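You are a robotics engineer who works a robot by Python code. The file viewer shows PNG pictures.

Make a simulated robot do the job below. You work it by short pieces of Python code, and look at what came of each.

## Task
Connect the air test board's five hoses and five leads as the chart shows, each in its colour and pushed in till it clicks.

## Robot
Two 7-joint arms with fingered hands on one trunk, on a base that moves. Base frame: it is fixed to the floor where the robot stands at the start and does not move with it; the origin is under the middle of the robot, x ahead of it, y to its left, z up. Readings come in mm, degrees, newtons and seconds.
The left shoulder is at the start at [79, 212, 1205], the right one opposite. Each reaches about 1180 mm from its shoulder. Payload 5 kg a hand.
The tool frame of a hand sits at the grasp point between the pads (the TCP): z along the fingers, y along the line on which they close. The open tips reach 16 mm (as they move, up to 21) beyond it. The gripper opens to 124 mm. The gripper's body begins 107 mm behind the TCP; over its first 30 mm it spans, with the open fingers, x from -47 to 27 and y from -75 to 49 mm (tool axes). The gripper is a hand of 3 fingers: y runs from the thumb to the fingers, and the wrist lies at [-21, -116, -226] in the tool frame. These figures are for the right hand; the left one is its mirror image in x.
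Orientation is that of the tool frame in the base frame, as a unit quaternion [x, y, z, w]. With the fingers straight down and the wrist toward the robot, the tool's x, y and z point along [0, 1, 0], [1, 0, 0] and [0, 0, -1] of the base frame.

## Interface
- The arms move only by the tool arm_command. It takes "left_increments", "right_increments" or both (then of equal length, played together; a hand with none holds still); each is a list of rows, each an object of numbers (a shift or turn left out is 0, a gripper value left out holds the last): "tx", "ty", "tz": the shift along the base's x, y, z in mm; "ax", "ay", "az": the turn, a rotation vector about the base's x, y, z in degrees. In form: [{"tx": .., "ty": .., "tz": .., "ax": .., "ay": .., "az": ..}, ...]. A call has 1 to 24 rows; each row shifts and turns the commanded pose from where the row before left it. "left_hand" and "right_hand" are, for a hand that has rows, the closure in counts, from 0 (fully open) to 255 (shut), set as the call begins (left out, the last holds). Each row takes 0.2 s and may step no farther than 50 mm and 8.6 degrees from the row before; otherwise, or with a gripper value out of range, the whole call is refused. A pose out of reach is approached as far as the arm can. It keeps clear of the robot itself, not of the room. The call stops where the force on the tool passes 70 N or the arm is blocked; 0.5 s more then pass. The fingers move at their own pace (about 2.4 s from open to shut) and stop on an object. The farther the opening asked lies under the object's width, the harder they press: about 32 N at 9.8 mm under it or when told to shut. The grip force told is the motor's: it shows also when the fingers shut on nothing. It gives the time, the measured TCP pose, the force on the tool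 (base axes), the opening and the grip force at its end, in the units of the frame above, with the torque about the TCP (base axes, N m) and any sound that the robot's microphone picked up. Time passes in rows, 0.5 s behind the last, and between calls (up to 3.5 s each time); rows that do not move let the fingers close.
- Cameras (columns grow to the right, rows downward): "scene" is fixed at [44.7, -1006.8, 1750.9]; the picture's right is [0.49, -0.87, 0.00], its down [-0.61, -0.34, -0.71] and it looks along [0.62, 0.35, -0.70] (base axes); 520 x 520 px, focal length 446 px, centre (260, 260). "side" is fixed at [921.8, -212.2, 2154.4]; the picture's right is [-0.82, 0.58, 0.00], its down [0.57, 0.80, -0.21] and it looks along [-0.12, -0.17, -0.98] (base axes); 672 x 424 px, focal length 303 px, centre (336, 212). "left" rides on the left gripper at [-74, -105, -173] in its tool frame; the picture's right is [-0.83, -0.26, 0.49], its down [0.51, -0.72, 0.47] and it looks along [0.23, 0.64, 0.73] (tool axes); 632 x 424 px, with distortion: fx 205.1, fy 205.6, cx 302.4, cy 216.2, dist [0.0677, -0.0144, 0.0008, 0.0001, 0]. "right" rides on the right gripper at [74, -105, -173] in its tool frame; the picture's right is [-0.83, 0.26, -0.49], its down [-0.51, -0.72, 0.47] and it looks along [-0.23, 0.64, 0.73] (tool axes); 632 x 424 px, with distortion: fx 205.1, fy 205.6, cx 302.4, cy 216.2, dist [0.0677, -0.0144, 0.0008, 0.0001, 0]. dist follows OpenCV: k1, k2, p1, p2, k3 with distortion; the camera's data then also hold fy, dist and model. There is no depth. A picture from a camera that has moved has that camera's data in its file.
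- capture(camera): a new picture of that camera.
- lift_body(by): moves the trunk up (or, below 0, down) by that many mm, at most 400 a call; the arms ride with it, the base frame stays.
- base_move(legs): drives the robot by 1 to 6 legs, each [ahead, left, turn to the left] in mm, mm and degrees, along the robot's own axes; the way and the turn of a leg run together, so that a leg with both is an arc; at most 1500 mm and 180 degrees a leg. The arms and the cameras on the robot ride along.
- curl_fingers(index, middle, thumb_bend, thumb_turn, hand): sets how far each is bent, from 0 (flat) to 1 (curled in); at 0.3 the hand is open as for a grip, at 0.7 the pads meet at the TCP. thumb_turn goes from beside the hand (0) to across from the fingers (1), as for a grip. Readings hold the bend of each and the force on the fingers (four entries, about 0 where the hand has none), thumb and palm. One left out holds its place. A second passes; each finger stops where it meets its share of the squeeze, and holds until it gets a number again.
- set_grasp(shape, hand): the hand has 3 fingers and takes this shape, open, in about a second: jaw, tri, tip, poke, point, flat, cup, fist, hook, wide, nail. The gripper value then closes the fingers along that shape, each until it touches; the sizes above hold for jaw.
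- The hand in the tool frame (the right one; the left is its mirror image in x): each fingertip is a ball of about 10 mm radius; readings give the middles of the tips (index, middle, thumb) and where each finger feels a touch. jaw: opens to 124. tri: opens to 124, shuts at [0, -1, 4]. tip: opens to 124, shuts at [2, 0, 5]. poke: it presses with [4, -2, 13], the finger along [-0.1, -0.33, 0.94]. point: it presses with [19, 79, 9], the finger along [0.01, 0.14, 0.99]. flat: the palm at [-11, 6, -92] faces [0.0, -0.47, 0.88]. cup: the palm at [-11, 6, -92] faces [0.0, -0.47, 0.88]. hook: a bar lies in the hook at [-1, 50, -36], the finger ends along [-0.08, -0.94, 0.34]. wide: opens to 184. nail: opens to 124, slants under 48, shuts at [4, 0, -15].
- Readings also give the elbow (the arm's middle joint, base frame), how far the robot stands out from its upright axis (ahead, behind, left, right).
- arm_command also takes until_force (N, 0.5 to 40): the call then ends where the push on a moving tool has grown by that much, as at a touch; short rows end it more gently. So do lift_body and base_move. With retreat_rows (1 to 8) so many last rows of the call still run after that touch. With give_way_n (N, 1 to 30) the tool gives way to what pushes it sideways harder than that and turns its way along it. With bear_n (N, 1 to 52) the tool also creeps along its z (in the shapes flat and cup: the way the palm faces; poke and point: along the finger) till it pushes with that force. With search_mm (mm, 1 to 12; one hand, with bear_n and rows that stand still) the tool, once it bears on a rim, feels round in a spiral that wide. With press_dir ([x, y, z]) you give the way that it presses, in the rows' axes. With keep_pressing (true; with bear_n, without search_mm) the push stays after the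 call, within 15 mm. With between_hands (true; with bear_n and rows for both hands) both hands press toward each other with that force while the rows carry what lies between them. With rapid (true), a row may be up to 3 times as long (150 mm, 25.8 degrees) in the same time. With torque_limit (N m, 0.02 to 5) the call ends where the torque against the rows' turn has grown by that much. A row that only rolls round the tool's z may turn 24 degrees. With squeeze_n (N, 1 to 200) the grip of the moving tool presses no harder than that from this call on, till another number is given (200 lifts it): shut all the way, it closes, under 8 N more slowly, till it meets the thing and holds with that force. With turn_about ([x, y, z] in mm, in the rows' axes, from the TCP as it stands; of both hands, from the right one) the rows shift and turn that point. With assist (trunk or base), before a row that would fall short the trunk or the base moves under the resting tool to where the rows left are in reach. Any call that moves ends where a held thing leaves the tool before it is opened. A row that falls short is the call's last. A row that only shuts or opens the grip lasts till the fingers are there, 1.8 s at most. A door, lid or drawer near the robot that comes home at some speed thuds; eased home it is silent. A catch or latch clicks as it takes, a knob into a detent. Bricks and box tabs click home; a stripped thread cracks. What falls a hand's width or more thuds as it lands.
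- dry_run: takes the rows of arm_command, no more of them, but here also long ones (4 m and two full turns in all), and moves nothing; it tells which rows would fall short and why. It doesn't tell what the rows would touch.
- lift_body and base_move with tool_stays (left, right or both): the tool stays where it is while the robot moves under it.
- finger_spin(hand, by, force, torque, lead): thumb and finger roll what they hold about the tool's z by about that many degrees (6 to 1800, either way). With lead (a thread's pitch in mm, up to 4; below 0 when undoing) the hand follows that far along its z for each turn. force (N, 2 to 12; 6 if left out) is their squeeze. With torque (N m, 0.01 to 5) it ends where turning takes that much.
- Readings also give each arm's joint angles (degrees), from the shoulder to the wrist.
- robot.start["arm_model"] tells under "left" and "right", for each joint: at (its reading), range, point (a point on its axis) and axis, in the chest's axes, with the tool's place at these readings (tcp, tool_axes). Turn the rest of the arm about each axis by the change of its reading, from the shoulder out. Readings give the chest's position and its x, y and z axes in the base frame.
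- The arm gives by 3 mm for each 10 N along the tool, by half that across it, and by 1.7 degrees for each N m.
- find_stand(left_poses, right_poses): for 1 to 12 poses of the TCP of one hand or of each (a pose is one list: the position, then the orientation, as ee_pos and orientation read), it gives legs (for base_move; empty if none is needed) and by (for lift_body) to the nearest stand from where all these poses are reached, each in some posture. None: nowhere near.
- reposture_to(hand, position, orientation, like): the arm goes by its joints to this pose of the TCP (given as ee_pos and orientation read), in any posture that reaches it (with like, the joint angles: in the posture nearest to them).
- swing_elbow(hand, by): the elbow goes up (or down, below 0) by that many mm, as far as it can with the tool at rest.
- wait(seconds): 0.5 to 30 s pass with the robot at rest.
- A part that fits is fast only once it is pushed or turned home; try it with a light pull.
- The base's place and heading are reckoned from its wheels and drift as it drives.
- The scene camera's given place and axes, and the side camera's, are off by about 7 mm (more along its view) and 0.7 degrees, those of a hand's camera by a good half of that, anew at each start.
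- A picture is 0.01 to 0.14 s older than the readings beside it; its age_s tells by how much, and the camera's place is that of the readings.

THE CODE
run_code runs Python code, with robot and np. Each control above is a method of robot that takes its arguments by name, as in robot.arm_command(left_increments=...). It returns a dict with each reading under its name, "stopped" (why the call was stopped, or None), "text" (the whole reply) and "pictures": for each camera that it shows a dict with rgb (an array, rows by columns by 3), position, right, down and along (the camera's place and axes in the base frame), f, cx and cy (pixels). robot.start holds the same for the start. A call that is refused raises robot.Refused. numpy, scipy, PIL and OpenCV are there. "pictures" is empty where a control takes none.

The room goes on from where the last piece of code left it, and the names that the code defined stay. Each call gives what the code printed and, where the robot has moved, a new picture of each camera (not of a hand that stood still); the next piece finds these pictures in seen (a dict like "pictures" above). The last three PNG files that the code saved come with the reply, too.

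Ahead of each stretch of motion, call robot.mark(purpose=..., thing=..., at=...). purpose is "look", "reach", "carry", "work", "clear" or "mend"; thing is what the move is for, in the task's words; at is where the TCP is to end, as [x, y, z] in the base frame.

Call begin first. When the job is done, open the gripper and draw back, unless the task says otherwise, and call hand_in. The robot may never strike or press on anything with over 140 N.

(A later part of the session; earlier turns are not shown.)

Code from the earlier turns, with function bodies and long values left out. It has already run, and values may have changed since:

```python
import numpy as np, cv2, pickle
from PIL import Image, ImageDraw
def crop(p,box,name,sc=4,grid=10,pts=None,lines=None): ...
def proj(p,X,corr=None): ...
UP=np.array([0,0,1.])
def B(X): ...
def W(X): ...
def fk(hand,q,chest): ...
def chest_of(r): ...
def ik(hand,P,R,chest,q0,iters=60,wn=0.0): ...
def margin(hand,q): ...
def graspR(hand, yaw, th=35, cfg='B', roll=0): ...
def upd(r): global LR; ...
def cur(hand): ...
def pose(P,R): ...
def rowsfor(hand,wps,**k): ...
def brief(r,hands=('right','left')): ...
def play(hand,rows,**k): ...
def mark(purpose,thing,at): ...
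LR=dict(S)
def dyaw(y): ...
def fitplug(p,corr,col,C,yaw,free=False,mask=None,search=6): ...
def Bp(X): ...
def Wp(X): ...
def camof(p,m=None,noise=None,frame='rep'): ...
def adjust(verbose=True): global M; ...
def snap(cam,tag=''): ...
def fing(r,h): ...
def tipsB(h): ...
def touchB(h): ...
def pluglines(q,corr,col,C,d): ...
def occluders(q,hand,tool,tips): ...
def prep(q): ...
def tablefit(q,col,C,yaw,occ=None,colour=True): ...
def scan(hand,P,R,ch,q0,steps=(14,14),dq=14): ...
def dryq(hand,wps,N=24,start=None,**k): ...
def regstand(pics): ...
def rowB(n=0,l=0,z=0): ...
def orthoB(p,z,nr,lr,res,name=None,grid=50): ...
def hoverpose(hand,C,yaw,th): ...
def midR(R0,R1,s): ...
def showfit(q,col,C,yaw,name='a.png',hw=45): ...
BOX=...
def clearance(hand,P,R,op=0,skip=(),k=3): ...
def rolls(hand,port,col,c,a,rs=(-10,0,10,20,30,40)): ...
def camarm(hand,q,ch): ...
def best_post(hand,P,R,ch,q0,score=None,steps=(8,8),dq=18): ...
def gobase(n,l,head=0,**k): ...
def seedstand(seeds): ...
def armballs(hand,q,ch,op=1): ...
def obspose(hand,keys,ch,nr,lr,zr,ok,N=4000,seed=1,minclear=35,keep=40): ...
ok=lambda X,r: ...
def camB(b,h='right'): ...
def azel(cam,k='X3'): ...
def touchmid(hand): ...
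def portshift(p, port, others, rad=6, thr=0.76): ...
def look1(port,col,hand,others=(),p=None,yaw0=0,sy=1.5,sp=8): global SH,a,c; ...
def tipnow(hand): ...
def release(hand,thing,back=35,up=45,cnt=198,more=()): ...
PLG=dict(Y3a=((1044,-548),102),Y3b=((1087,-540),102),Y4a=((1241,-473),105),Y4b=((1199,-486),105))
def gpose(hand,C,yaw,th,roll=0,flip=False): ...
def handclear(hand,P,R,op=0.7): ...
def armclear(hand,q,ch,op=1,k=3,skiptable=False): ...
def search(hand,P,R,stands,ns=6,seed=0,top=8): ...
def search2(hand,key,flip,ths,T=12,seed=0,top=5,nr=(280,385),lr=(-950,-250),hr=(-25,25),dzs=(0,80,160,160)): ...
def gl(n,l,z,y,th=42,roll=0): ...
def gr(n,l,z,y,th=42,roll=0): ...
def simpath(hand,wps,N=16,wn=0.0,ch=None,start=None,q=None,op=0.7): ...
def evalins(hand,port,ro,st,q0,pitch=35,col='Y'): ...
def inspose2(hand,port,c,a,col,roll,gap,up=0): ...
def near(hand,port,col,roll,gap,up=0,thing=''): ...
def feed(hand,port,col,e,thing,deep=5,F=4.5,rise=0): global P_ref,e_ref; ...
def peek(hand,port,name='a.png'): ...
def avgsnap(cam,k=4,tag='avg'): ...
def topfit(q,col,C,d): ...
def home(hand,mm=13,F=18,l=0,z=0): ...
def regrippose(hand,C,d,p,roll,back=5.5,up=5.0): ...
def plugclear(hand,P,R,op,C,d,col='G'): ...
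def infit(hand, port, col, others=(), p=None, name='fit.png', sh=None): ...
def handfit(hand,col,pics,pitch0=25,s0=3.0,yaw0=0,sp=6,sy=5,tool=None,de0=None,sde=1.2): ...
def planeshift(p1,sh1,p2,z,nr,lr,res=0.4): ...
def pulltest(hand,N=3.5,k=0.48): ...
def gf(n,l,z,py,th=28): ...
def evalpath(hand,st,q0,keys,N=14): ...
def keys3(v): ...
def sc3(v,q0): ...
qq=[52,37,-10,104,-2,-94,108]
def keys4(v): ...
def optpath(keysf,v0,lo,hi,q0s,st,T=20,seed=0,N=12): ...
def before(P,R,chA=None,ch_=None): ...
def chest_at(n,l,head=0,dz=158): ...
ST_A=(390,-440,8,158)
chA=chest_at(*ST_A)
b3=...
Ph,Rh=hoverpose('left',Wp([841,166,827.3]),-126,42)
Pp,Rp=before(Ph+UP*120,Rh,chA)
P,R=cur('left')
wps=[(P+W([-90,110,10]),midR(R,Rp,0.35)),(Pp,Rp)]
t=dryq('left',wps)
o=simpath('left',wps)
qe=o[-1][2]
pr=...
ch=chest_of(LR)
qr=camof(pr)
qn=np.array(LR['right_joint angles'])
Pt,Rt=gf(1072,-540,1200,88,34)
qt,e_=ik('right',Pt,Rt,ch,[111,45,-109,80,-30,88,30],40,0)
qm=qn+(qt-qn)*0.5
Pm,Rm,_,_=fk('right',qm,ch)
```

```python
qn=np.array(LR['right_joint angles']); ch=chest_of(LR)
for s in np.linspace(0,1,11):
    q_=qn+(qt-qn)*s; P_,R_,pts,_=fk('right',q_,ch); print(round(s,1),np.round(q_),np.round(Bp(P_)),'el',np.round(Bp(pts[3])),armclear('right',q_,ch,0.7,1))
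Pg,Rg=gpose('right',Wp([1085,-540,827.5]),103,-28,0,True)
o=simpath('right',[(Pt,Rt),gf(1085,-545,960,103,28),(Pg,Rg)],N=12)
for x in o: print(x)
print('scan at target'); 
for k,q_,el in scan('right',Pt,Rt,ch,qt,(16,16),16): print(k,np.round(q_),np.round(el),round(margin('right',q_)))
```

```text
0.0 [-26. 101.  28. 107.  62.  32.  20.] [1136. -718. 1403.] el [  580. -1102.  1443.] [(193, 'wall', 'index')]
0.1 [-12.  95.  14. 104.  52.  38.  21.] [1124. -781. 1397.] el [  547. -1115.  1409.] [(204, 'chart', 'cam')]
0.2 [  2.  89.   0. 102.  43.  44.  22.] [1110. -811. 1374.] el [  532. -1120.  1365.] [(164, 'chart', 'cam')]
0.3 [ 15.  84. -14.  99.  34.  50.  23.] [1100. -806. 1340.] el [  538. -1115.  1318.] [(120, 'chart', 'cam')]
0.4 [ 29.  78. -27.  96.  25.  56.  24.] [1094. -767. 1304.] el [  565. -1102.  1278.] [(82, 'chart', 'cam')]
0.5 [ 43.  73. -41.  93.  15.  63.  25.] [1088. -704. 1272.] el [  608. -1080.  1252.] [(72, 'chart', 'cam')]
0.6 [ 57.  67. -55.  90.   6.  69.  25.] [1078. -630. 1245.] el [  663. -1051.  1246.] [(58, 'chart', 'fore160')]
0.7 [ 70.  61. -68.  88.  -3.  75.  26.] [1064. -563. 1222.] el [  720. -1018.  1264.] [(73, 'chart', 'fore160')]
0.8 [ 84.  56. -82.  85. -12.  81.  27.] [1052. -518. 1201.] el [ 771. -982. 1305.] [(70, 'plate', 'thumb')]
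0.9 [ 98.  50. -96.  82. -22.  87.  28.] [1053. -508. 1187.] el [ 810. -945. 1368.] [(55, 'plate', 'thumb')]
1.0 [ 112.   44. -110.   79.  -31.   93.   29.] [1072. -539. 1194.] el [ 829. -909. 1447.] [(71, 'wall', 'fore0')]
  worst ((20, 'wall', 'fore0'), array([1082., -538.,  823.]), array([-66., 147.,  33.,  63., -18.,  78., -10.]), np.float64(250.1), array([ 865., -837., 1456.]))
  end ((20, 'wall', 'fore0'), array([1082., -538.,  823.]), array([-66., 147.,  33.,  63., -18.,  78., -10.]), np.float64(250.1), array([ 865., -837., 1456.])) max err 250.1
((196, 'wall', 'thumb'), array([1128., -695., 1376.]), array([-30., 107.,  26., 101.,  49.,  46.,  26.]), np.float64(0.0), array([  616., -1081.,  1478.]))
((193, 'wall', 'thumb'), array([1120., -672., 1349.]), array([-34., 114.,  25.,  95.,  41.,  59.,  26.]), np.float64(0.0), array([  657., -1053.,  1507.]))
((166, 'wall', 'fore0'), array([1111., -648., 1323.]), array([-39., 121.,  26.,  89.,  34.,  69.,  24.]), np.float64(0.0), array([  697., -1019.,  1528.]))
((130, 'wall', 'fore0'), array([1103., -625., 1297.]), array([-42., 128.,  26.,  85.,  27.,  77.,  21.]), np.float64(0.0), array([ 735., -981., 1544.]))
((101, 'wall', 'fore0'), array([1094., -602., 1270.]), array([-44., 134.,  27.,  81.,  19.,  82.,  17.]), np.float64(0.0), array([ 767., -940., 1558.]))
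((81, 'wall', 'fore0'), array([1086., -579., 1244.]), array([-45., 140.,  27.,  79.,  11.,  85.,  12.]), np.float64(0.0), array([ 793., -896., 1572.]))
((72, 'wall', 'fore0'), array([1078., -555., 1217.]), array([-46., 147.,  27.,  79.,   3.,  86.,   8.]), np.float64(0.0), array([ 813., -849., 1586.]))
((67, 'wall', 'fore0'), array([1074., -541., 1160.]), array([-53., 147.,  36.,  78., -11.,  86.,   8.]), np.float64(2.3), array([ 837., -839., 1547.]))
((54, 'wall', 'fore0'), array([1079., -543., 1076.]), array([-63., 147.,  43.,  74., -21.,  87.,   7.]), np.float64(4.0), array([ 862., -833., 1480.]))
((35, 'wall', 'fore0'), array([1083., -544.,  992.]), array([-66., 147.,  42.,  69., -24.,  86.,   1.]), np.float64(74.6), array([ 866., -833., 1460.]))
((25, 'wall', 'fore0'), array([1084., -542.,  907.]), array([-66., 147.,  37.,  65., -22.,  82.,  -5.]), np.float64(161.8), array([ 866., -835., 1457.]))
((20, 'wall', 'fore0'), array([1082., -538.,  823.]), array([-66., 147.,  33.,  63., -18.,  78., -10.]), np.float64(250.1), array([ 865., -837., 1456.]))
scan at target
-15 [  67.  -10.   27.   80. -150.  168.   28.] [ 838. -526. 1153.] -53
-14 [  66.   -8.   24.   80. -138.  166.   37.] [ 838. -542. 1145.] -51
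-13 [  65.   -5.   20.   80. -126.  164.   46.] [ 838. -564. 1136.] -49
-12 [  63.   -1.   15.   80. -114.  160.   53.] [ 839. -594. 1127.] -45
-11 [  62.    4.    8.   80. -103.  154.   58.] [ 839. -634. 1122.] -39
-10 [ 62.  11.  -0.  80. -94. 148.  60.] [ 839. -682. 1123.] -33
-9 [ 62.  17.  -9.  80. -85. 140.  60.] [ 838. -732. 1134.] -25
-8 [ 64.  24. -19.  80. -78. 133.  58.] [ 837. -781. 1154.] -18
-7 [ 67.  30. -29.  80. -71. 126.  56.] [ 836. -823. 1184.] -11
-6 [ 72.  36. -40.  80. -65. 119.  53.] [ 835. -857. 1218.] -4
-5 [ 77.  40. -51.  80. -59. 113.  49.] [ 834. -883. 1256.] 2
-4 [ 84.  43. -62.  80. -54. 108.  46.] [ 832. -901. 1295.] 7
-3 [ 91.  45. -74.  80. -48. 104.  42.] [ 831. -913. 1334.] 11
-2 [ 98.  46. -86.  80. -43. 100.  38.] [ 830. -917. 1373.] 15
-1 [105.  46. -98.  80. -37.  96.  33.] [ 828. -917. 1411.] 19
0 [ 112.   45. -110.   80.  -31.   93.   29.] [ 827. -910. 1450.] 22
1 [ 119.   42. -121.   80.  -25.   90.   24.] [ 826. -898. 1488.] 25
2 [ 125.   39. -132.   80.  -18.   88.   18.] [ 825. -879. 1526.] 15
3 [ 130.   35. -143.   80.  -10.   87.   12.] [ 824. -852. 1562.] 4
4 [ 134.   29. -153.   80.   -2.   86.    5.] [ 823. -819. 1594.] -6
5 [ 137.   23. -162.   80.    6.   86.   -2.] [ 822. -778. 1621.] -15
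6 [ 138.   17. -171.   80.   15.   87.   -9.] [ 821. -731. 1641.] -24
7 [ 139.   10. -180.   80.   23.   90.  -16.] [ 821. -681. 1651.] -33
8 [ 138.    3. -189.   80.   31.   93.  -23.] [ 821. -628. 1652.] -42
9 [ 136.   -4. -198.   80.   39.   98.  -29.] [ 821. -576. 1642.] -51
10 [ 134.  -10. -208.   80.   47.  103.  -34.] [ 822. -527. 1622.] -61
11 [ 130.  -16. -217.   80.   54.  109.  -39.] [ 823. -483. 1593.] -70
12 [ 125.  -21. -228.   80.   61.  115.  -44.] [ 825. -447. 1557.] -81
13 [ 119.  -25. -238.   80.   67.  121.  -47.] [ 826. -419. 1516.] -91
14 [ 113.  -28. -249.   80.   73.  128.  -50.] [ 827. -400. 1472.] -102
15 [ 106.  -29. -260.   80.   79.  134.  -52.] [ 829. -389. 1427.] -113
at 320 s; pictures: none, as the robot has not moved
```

```python
Pt,Rt=gf(1070,-545,1280,85,42); qt,e_=ik('right',Pt,Rt,ch,[112,48,-108,84,-27,86,33],40,0); print(np.round(qt),e_, min(armclear('right',qn+(qt-qn)*s,ch,0.7,1)[0] for s in np.linspace(0,1,21)))
try:
    r=upd(robot.reposture_to(hand='right',position=list(map(float,Pt)),orientation=pose(Pt,Rt)[3:],like=list(map(float,qt)))); brief(r,('right',))
    o=simpath('right',[gf(1082,-548,1000,103,28),(Pg,Rg)],N=8)
    for x in o: print(x)
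except robot.Refused as ex: print('refused',ex)
```

```text
[ 115.   48. -106.   81.  -25.   93.   30.] 0.023677568034986114 (83, 'wall', 'fore0')
stopped: None | t 328.9
  right B [1082.11 -547.89 1280.7 ] F [ 0.11  0.57 -0.1 ] open 29.2 grip 0.1 q [115.6, 48.0, -107.8, 80.3, -24.1, 92.8, 28.9] el [ 816. -937. 1471.]
  worst ((39, 'chart', 'index'), array([1082., -538.,  823.]), array([  85.,   26., -118.,   52.,  -44.,   89.,   -0.]), np.float64(0.0), array([ 880., -771., 1265.]))
  end ((39, 'chart', 'index'), array([1082., -538.,  823.]), array([  85.,   26., -118.,   52.,  -44.,   89.,   -0.]), np.float64(0.0), array([ 880., -771., 1265.])) max err 0.0
((73, 'wall', 'fore0'), array([1072., -546., 1224.]), array([ 113.,   46., -110.,   79.,  -28.,   93.,   25.]), np.float64(0.0), array([ 818., -921., 1455.]))
((64, 'wall', 'fore0'), array([1075., -546., 1166.]), array([ 109.,   44., -111.,   77.,  -31.,   94.,   21.]), np.float64(0.0), array([ 833., -904., 1438.]))
((55, 'wall', 'fore0'), array([1077., -547., 1109.]), array([ 106.,   41., -113.,   75.,  -35.,   94.,   17.]), np.float64(0.0), array([ 847., -884., 1418.]))
((48, 'wall', 'fore0'), array([1080., -547., 1052.]), array([ 103.,   38., -115.,   71.,  -38.,   94.,   13.]), np.float64(0.0), array([ 861., -860., 1396.]))
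((43, 'wall', 'fore0'), array([1082., -547.,  995.]), array([  99.,   34., -117.,   68.,  -41.,   94.,   10.]), np.float64(0.0), array([ 872., -836., 1371.]))
((43, 'wall', 'fore0'), array([1082., -544.,  938.]), array([  95.,   32., -117.,   64.,  -42.,   92.,    7.]), np.float64(0.0), array([ 878., -818., 1339.]))
((43, 'wall', 'fore0'), array([1082., -541.,  880.]), array([  90.,   29., -118.,   59.,  -43.,   90.,    4.]), np.float64(0.0), array([ 881., -797., 1304.]))
((39, 'chart', 'index'), array([1082., -538.,  823.]), array([  85.,   26., -118.,   52.,  -44.,   89.,   -0.]), np.float64(0.0), array([ 880., -771., 1265.]))
at 329 s; pictures: scene, right, side
```

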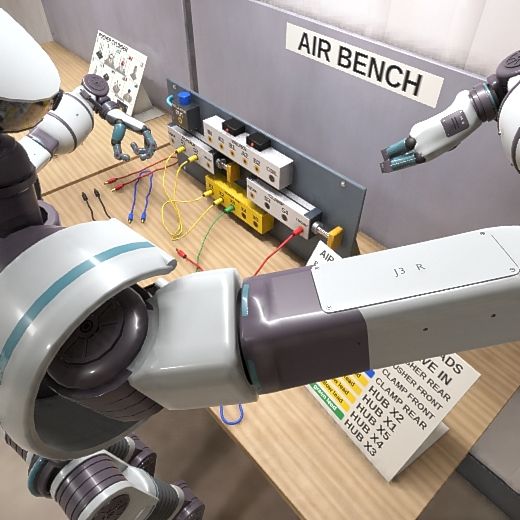

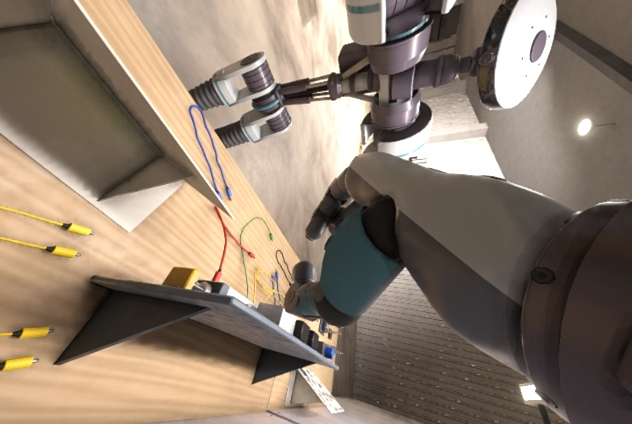

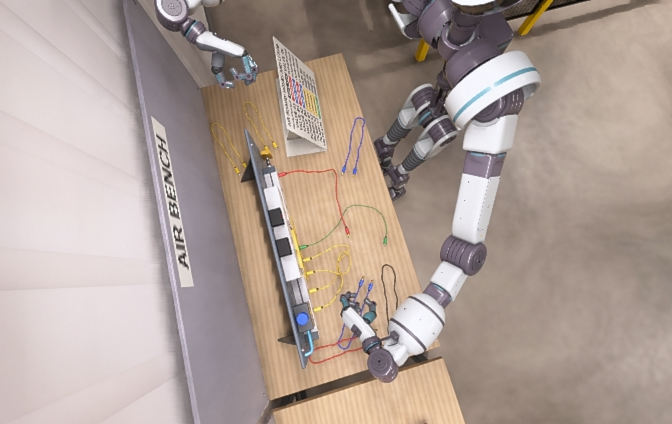

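```python
p=snap('right','overY3'); q=prep(camof(p))
for k,(nl,yw) in PLG.items():
    C2,y2,s=fitplug(q,None,'Y',Wp([*nl,827.5]),yw,search=9); C2,y2,s=tablefit(q,'Y',C2,y2,None,False); print(k,np.round(Bp(C2),1),round(y2),round(s))
def fgrip(C,yaw,th=28,back=4.0,up=8.0):
    R=graspR('right',yaw+180,-th); b=C-back*dyaw(yaw)+up*UP; return b-R@np.array([4.2,-2.0,-14.8]),R
Pg,Rg=fgrip(Wp([1085,-541,827.5]),103); Ph=Pg+UP*60-dyaw(103)*22
wps=[gf(1080,-560,1050,100,30),(Ph,Rg)]; t=dryq('right',wps+[(Pg,Rg)]); print(t)
if 'every' in t:
    mark('reach','yellow lead behind the chart',Pg)
    r=play('right',rowsfor('right',wps[:1],v=36),right_hand=198); print(armclear('right',r['right_joint angles'],chest_of(r),0.7,3,True))
    o=simpath('right',[(Ph,Rg),(Pg,Rg)],N=6)
    if min(x[0][0] for x in o)>25:
        r=play('right',rowsfor('right',wps[1:],v=26)); print(armclear('right',r['right_joint angles'],chest_of(r),0.7,3,True))
        p=snap('right','hoverY3'); q=prep(camof(p)); oc=occluders(q,'right',cur('right'),LR['right_fingertips']); Y3={}
        for k in ('Y3a','Y3b'):
            nl,yw=PLG[k]; C2,y2,s=fitplug(q,None,'Y',Wp([*nl,827.5]),yw,search=9); C2,y2,s=tablefit(q,'Y',C2,y2,oc,False); Y3[k]=(C2,y2); print(k,np.round(Bp(C2),1),round(y2),round(s))
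        u=proj(q,(Y3['Y3a'][0]+Y3['Y3b'][0])/2); crop(p,(u[0]-50,u[1]-50,u[0]+50,u[1]+50),'a.png',8,lines=sum([pluglines(q,None,'Y',C,dyaw(y)) for C,y in Y3.values()],[]))
```

```text
Y3a [1047.5 -548.4  827.5] 100 196
Y3b [1087.8 -537.9  827.5] 103 192
Y4a [1243.4 -473.4  827.5] 106 272
Y4b [1202.9 -485.6  827.5] 106 203
every row is in reach
stopped: None | t 331.2
  right B [1092.   -562.78 1050.5 ] F [-0.66 -0.24  0.3 ] open 29.2 grip 0.0 q [102.5, 38.3, -114.2, 71.2, -39.6, 95.8, 13.1] el [ 870. -872. 1394.]
   ["right joints allow a turn about the tool's z of: [160.0, -190.0]"]
[(47, 'wall', 'fore0'), (64, 'chart', 'index'), (79, 'plate', 'thumb')]
  worst ((38, 'chart', 'index'), array([1082., -535.,  824.]), array([  86.,   26., -117.,   52.,  -44.,   89.,    1.]), np.float64(0.0), array([ 880., -772., 1263.]))
  end ((38, 'chart', 'index'), array([1082., -535.,  824.]), array([  86.,   26., -117.,   52.,  -44.,   89.,    1.]), np.float64(0.0), array([ 880., -772., 1263.])) max err 0.0
stopped: None | t 333.3
  right B [1099.84 -560.63  882.1 ] F [-0.03  0.09  0.2 ] open 29.2 grip 0.0 q [90.4, 30.3, -117.3, 57.9, -43.6, 91.2, 2.6] el [ 891. -809. 1302.]
   ["right joints allow a turn about the tool's z of: [360.0, -280.0]"]
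[(38, 'wall', 'fore0'), (57, 'chart', 'index'), (74, 'plate', 'thumb')]
Y3a [1055.  -556.7  827.5] 100 205
Y3b [1089.2 -539.9  827.5] 103 174
at 333 s; pictures: scene, right, side, a.png
```

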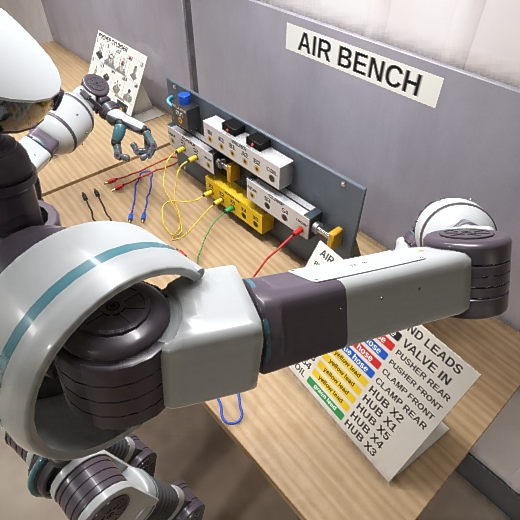

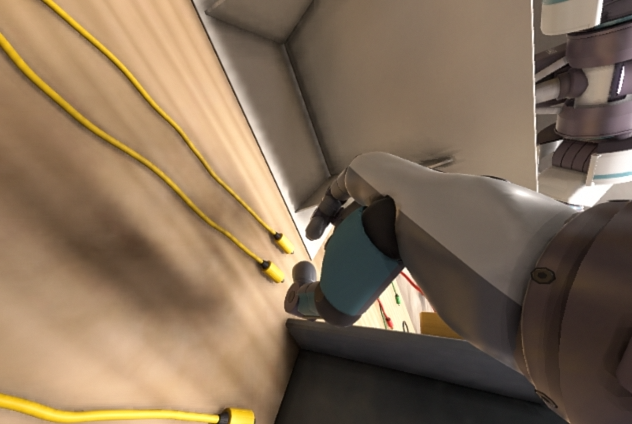

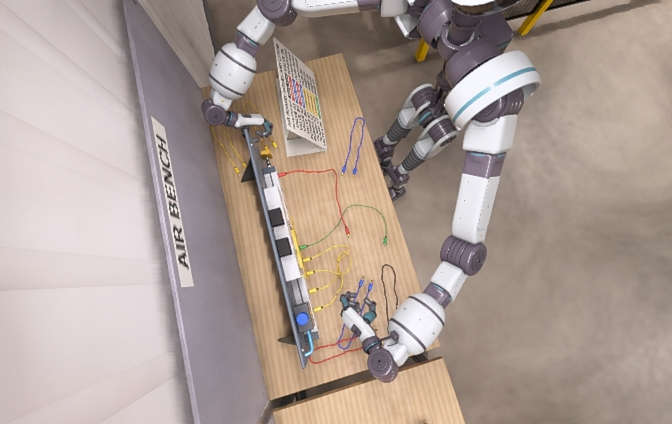

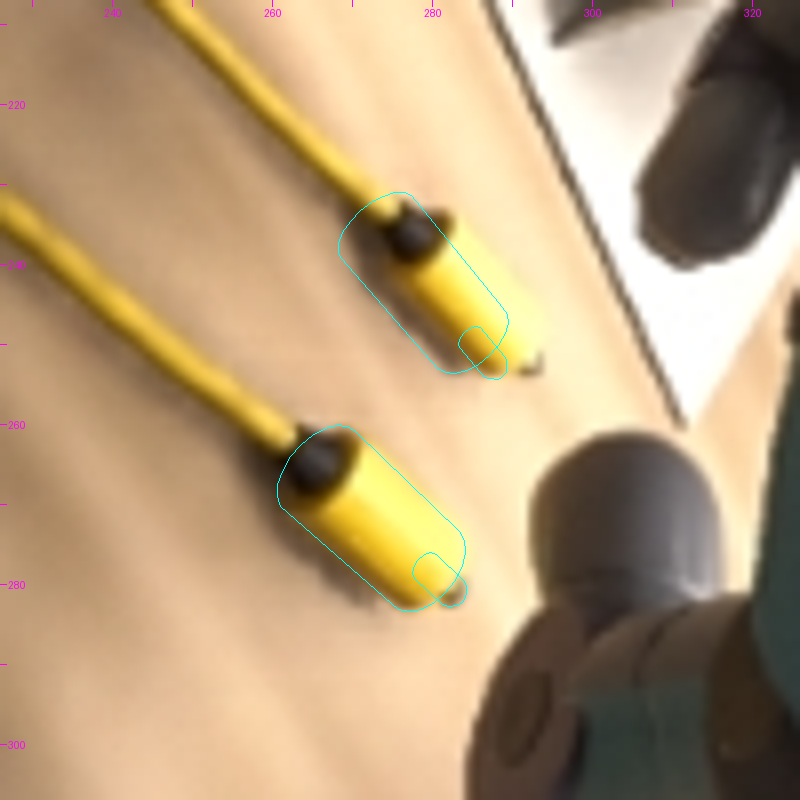

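```python
C=Wp([1088,-538.5,827.5]); d=dyaw(103); Pg,Rg=fgrip(C,103,back=3.5,up=7.5)
r=play('right',rowsfor('right',[(Pg-24*d+UP*20,Rg),(Pg-22*d+UP*1,Rg),(Pg,Rg)],v=12,w=4,blend=0.15),until_force=7); print(B(cur('right')[0]-Pg),tipsB('right'),touchB('right') if 'right_touch' in r['text'] else None)
p=snap('right','atY3'); q=prep(camof(p)); u=proj(q,C); crop(p,(u[0]-50,u[1]-50,u[0]+50,u[1]+40),'a.png',9,lines=pluglines(q,None,'Y',C,d))
```

```text
stopped: None | t 336.8
  right B [1096.86 -534.43  824.6 ] F [0.21 0.29 1.2 ] open 27.9 grip 0.0 q [85.1, 25.6, -116.3, 51.4, -44.5, 89.7, 0.6] el [ 890. -772. 1262.]
   ['right_touch: [[-2.7, 42.5, -14.7], -, -]', "right joints allow a turn about the tool's z of: [360.0, -290.0]"]
[-0.05  0.5   0.7 ] [[1064.9, -546.5, 836.3], [1092.4, -546.1, 880.6], [1111.5, -536.4, 837.7]] [[1044.0, -545.5, 838.8], None, None]
at 337 s; pictures: scene, right, side, a.png
```

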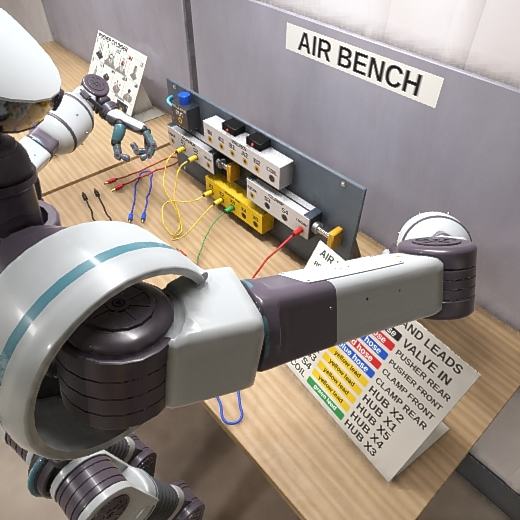

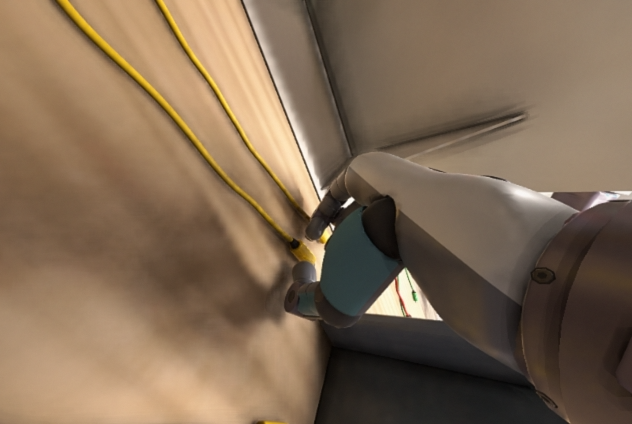

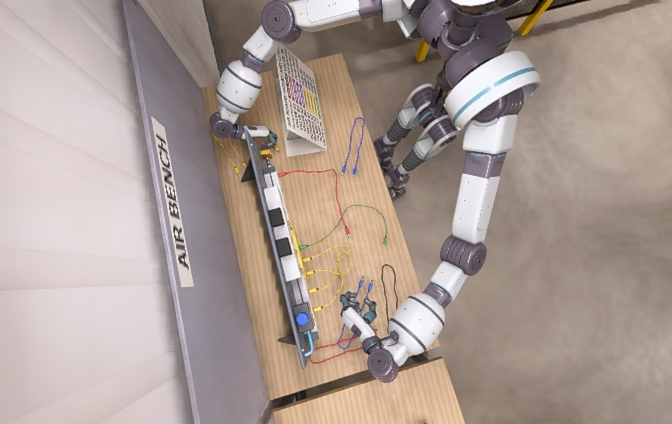

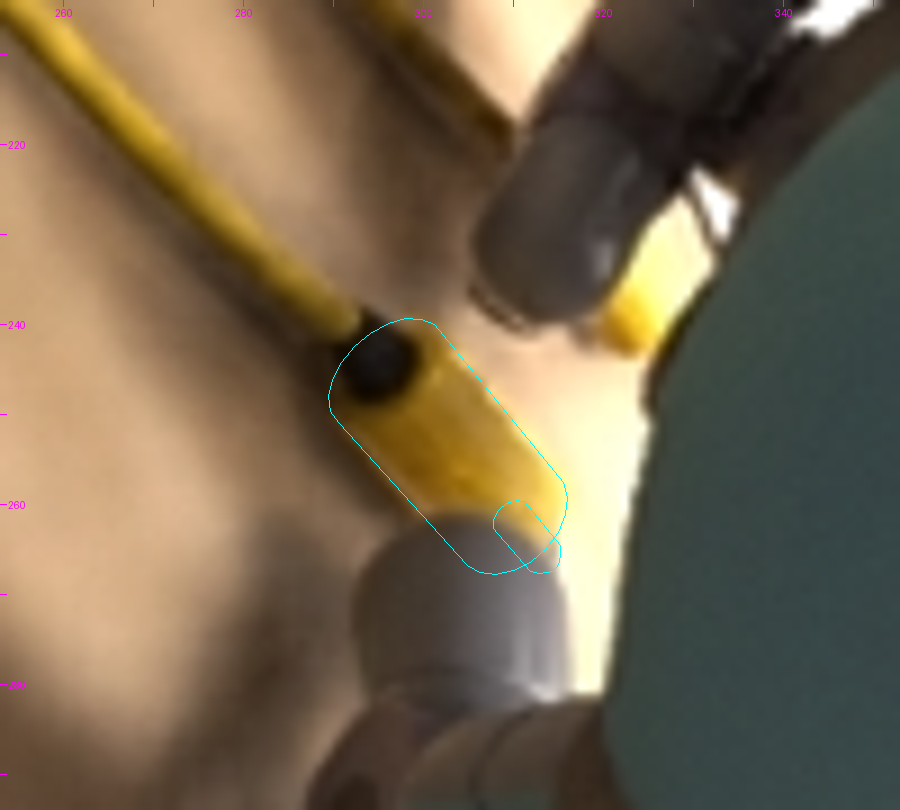

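```python
r=play('right',[rowB(0,0,-2.0),rowB(0),rowB(0),rowB(0),rowB(0)],right_hand=255,squeeze_n=11); fing(r,'right'); print(tipsB('right'),touchB('right'))
p=snap('right','shutY3'); q=prep(camof(p)); u=proj(q,C); crop(p,(u[0]-40,u[1]-40,u[0]+40,u[1]+35),'a.png',10,lines=pluglines(q,None,'Y',C,d))
```

```text
stopped: None | t 338.5
  right B [1097.18 -534.42  824.2 ] F [-0.49 -1.57  5.2 ] open 7.5 grip 5.2 q [85.0, 25.5, -116.3, 50.9, -44.5, 90.1, 0.5] el [ 894. -772. 1263.]
   ['left_mean force: [-0.12, 0.01, -0.34]', 'right_mean force: [-0.26, -1.82, 4.75]', 'right_touch: [[3.5, 34.6, -10.0], -, [2.4, -9.7, -7.3]]', "right joints allow a turn about the tool's z of: [360.0, -290.0]"]
  tips [[6.4, 12.4, -13.7], [-11.4, -4.3, -57.9], [2.4, -17.4, -15.9]] ff [9.2, 0.0, 0.0, 0.0, 3.7, 0.0] bend [0.74, 0.94, 0.5, 1.0] mom [-0.03  0.15  0.02]
[[1075.3, -546.0, 833.3], [1092.7, -547.2, 880.7], [1103.8, -536.9, 837.1]] [[1052.7, -546.8, 831.4], None, [1095.4, -534.7, 829.5]]
at 339 s; pictures: scene, right, side, a.png
```

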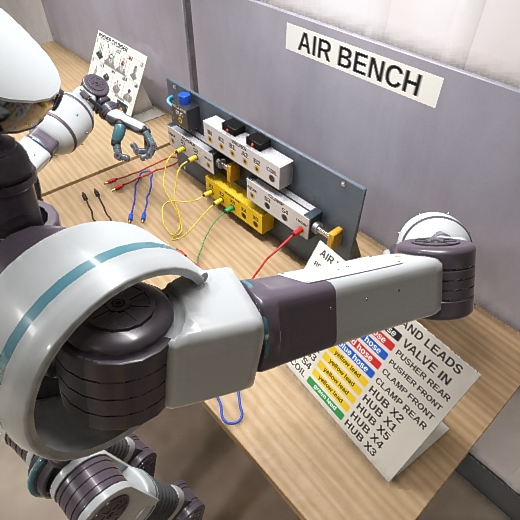

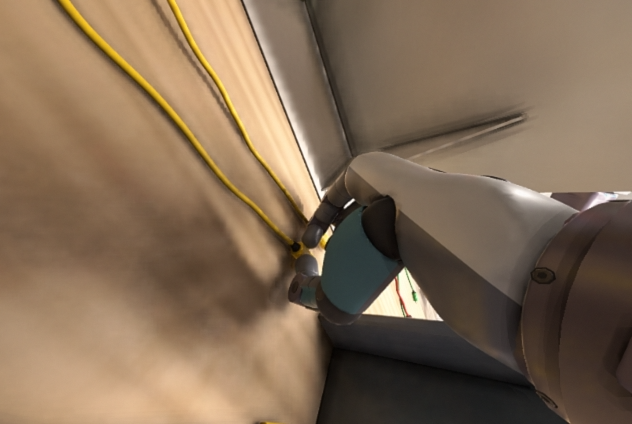

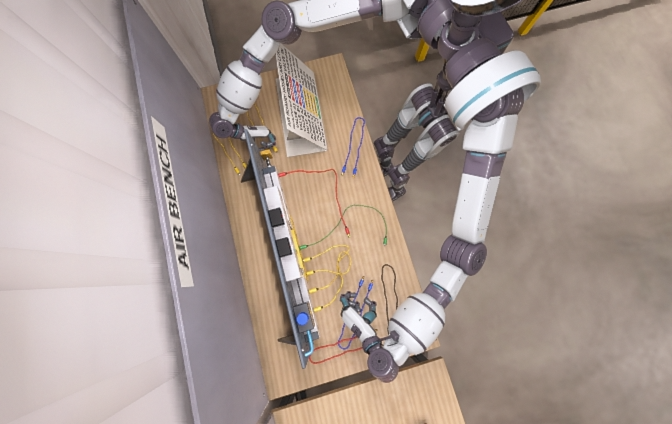

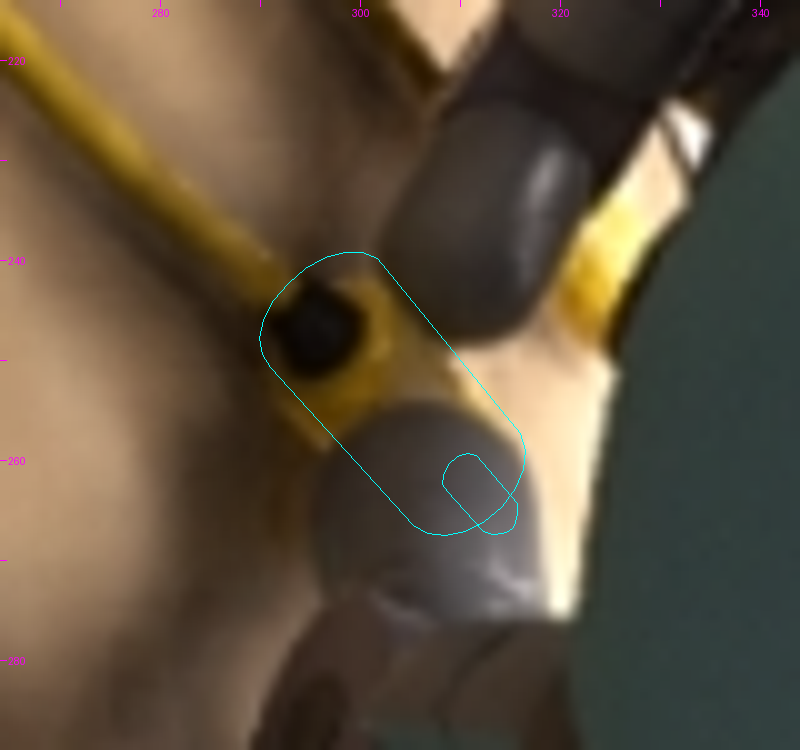

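```python
mark('carry','yellow lead, to the front of the board',cur('right')[0]+UP*30)
r=play('right',[rowB(0,0,z) for z in (2,4,8,10,6)],squeeze_n=24); fing(r,'right'); print(r.get('right_touch'),tipsB('right'))
p=snap('right','liftY3'); crop(p,(265,215,345,290),'a.png',10)
```

```text
stopped: stopped in row 5 (right hand): the held thing left the tool; the commanded pose is now the measured one | t 340.0
  right B [1098.12 -532.37  842.4 ] F [0.24 0.51 0.  ] open 0.0 grip 12.8 q [87.0, 26.4, -117.3, 53.6, -43.5, 89.4, 1.6] el [ 894. -777. 1275.]
   ["right joints allow a turn about the tool's z of: [360.0, -290.0]", 'stopped in row 5 (right hand): the held thing left the tool; the commanded pose is now the measured one']
  tips [[6.9, 7.5, -14.3], [-12.1, -4.0, -57.1], [2.3, -10.4, -16.0]] ff [0.0, 0.0, 0.1, 0.1, 0.1, 0.0] bend [0.75, 0.93, 0.54, 1.0] mom [-0.01 -0.    0.  ]
None [[1081.2, -543.6, 851.8], [1093.0, -544.2, 898.5], [1097.9, -536.4, 855.5]]
at 340 s; pictures: scene, right, side, a.png
```

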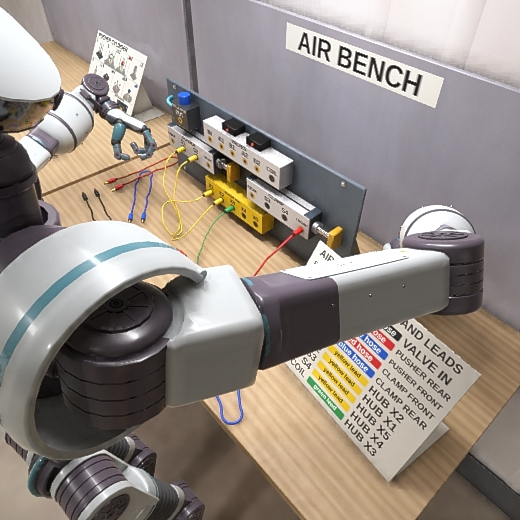

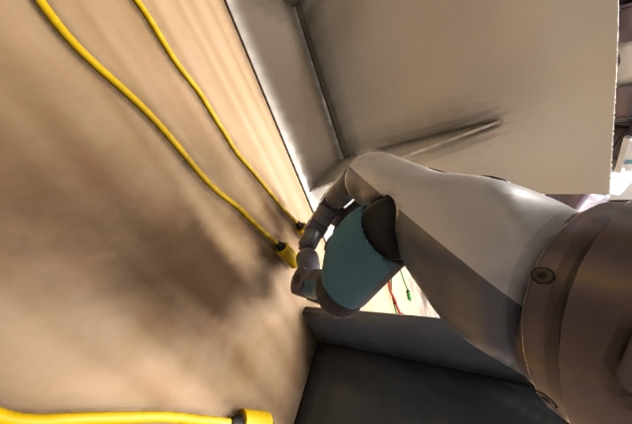

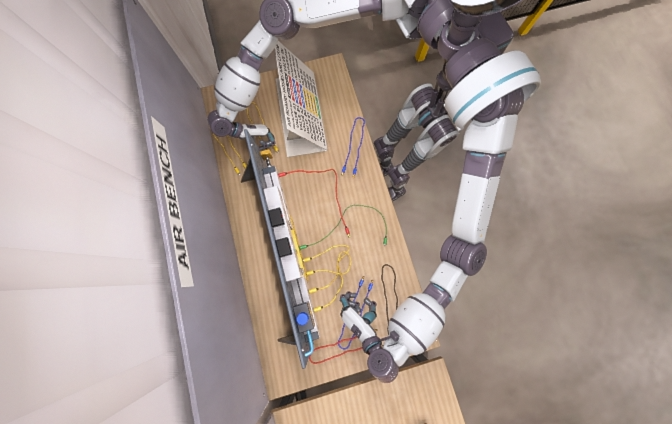

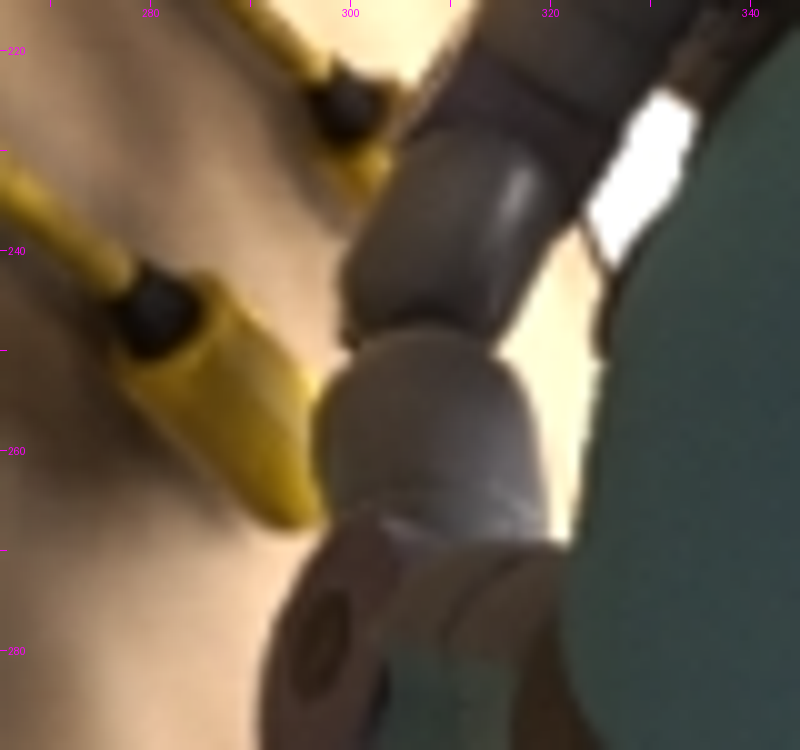

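```python
q=prep(camof(p)); oc=occluders(q,'right',cur('right'),LR['right_fingertips'])
C2,y2,s=tablefit(q,'Y',Wp([1089,-539,827.5]),103,oc,False); print(Bp(C2),y2,s); showfit(q,'Y',C2,y2,'a.png',35)
def fgrip(C,yaw,th=28,back=4.0,up=8.0,roll=0):
    R=graspR('right',yaw+180,-th,roll=roll); b=C-back*dyaw(yaw)+up*UP; return b-R@np.array([4.4,-2.5,-14.8]),R
P,R=cur('right'); ch=chest_of(LR)
for yw in (103,95):
  for th in (28,18):
    for ro in (0,-7,-10):
        Pg,Rg=fgrip(C2,yw,th,3.0,5.5,ro); q_,e_=ik('right',Pg,Rg,ch,LR['right_joint angles'],40,0)
        zs=[round(Bp(Pg+Rg@np.array(t_))[2],1) for t_ in ([6.4,12,-13.7],[2.4,-17.4,-15.9],[3.5,34.6,-10],[3,-46,-26])]
        print(yw,th,ro,'z idx,thumb,link,knuckle',zs,np.round(q_),armclear('right',q_,ch,0.7,3,True))
```

```text
[1089.88 -536.33  827.5 ] 104.8356299424264 162.5795224106316
103 28 0 z idx,thumb,link,knuckle [np.float64(831.1), np.float64(834.9), np.float64(829.2), np.float64(843.5)] [  85.   25. -117.   51.  -44.   90.    0.] [(39, 'wall', 'fore0'), (41, 'chart', 'index'), (47, 'plate', 'thumb')]
103 28 -7 z idx,thumb,link,knuckle [np.float64(832.9), np.float64(833.1), np.float64(833.7), np.float64(838.2)] [  83.   20. -118.   40.  -41.   99.   -1.] [(16, 'wall', 'fore0'), (46, 'chart', 'index'), (47, 'plate', 'thumb')]
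103 28 -10 z idx,thumb,link,knuckle [np.float64(833.6), np.float64(832.3), np.float64(835.7), np.float64(835.8)] [  81.   17. -118.   34.  -40.  104.   -2.] [(7, 'wall', 'fore0'), (46, 'chart', 'fore'), (47, 'plate', 'thumb')]
103 18 0 z idx,thumb,link,knuckle [np.float64(831.3), np.float64(834.7), np.float64(828.7), np.float64(844.1)] [  88.   23. -121.   53.  -48.   88.    8.] [(40, 'chart', 'index'), (46, 'plate', 'wrist'), (47, 'wall', 'fore0')]
103 18 -7 z idx,thumb,link,knuckle [np.float64(833.1), np.float64(832.8), np.float64(833.3), np.float64(838.7)] [  85.   18. -121.   43.  -45.   97.    6.] [(23, 'wall', 'fore0'), (46, 'chart', 'index'), (46, 'plate', 'middle')]
103 18 -10 z idx,thumb,link,knuckle [np.float64(833.9), np.float64(832.1), np.float64(835.2), np.float64(836.4)] [  84.   16. -121.   37.  -44.  102.    5.] [(13, 'wall', 'fore0'), (45, 'plate', 'fore160'), (48, 'chart', 'index')]
95 28 0 z idx,thumb,link,knuckle [np.float64(831.1), np.float64(834.9), np.float64(829.2), np.float64(843.5)] [  85.   28. -116.   54.  -41.   85.    6.] [(37, 'chart', 'index'), (47, 'wall', 'fore0'), (51, 'plate', 'thumb')]
95 28 -7 z idx,thumb,link,knuckle [np.float64(832.9), np.float64(833.1), np.float64(833.7), np.float64(838.2)] [  83.   23. -116.   44.  -38.   95.    5.] [(24, 'wall', 'fore0'), (42, 'chart', 'index'), (50, 'plate', 'middle')]
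95 28 -10 z idx,thumb,link,knuckle [np.float64(833.6), np.float64(832.3), np.float64(835.7), np.float64(835.8)] [  82.   21. -116.   38.  -37.   99.    4.] [(15, 'wall', 'fore0'), (44, 'chart', 'index'), (50, 'plate', 'middle')]
95 18 0 z idx,thumb,link,knuckle [np.float64(831.3), np.float64(834.7), np.float64(828.7), np.float64(844.1)] [  88.   25. -120.   55.  -45.   84.   14.] [(38, 'chart', 'index'), (46, 'plate', 'middle'), (50, 'wall', 'fore0')]
95 18 -7 z idx,thumb,link,knuckle [np.float64(833.1), np.float64(832.8), np.float64(833.3), np.float64(838.7)] [  85.   21. -120.   45.  -42.   94.   12.] [(26, 'wall', 'fore0'), (43, 'chart', 'index'), (45, 'plate', 'middle')]
95 18 -10 z idx,thumb,link,knuckle [np.float64(833.9), np.float64(832.1), np.float64(835.2), np.float64(836.4)] [  84.   18. -120.   40.  -40.   98.   11.] [(16, 'wall', 'fore0'), (45, 'plate', 'middle'), (46, 'chart', 'index')]
at 340 s; pictures: a.png
```

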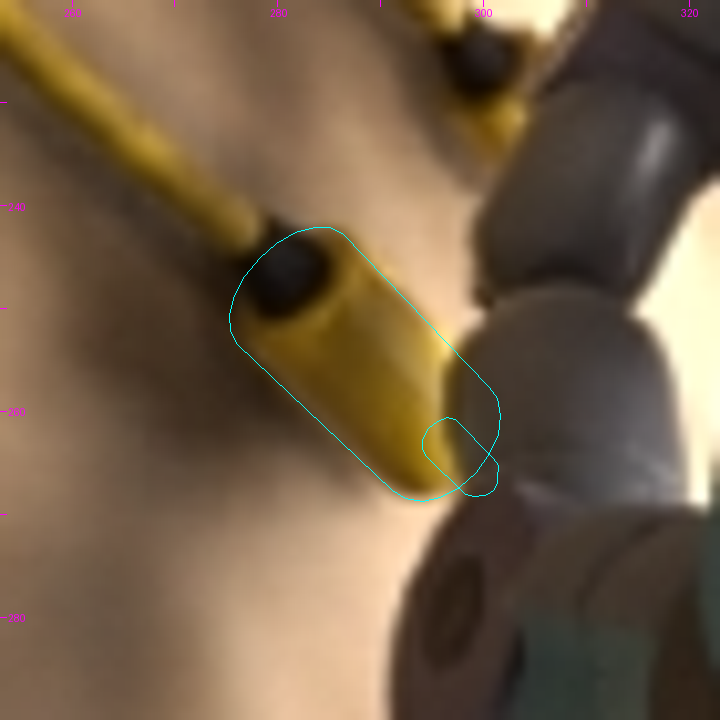

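```python
import inspect
import time
ps=snap('scene','s'); pd_=snap('side','s'); pr=snap('right','s')
Image.fromarray(ps['rgb']).resize((1040,1040),Image.LANCZOS).save('b.png')
Image.fromarray(pr['rgb']).resize((1264,848),Image.LANCZOS).save('c.png')
orthoB(pd_,825,(560,1350),(-950,520),1.2,'a.png',100)
print(tipsB('right'),LR['right_opening'] if 'right_opening' in LR else [k for k in LR], Bp(cur('right')[0]),Bp(C2),y2)
print(BOX)
```

```text
[[1081.2, -543.6, 851.8], [1093.0, -544.2, 898.5], [1097.9, -536.4, 855.5]] 0.0 [1085.65 -529.41  842.4 ] [1089.88 -536.33  827.5 ] 104.8356299424264
{'plate': ((1100, 1112), (-475, 342), (820, 1158)), 'valves': ((1050, 1100), (-255, 78), (1058, 1128)), 'sol': ((1058, 1100), (-195, 5), (1128, 1148)), 'reg': ((1050, 1100), (167, 243), (1052, 1128)), 'knob': ((1056, 1094), (186, 224), (1128, 1160)), 'pusher': ((1050, 1100), (45, 295), (958, 1028)), 'clamp': ((1050, 1100), (-365, -115), (958, 1028)), 'hub': ((1050, 1100), (-185, 95), (855, 925)), 'pad2': ((1055, 1095), (-445, -365), (960, 1025)), 'table': ((600, 1325), (-942, 495), (700, 820)), 'wall': ((1325, 1400), (-942, 900), (700, 1700))}
at 340 s; pictures: b.png, c.png, a.png
```

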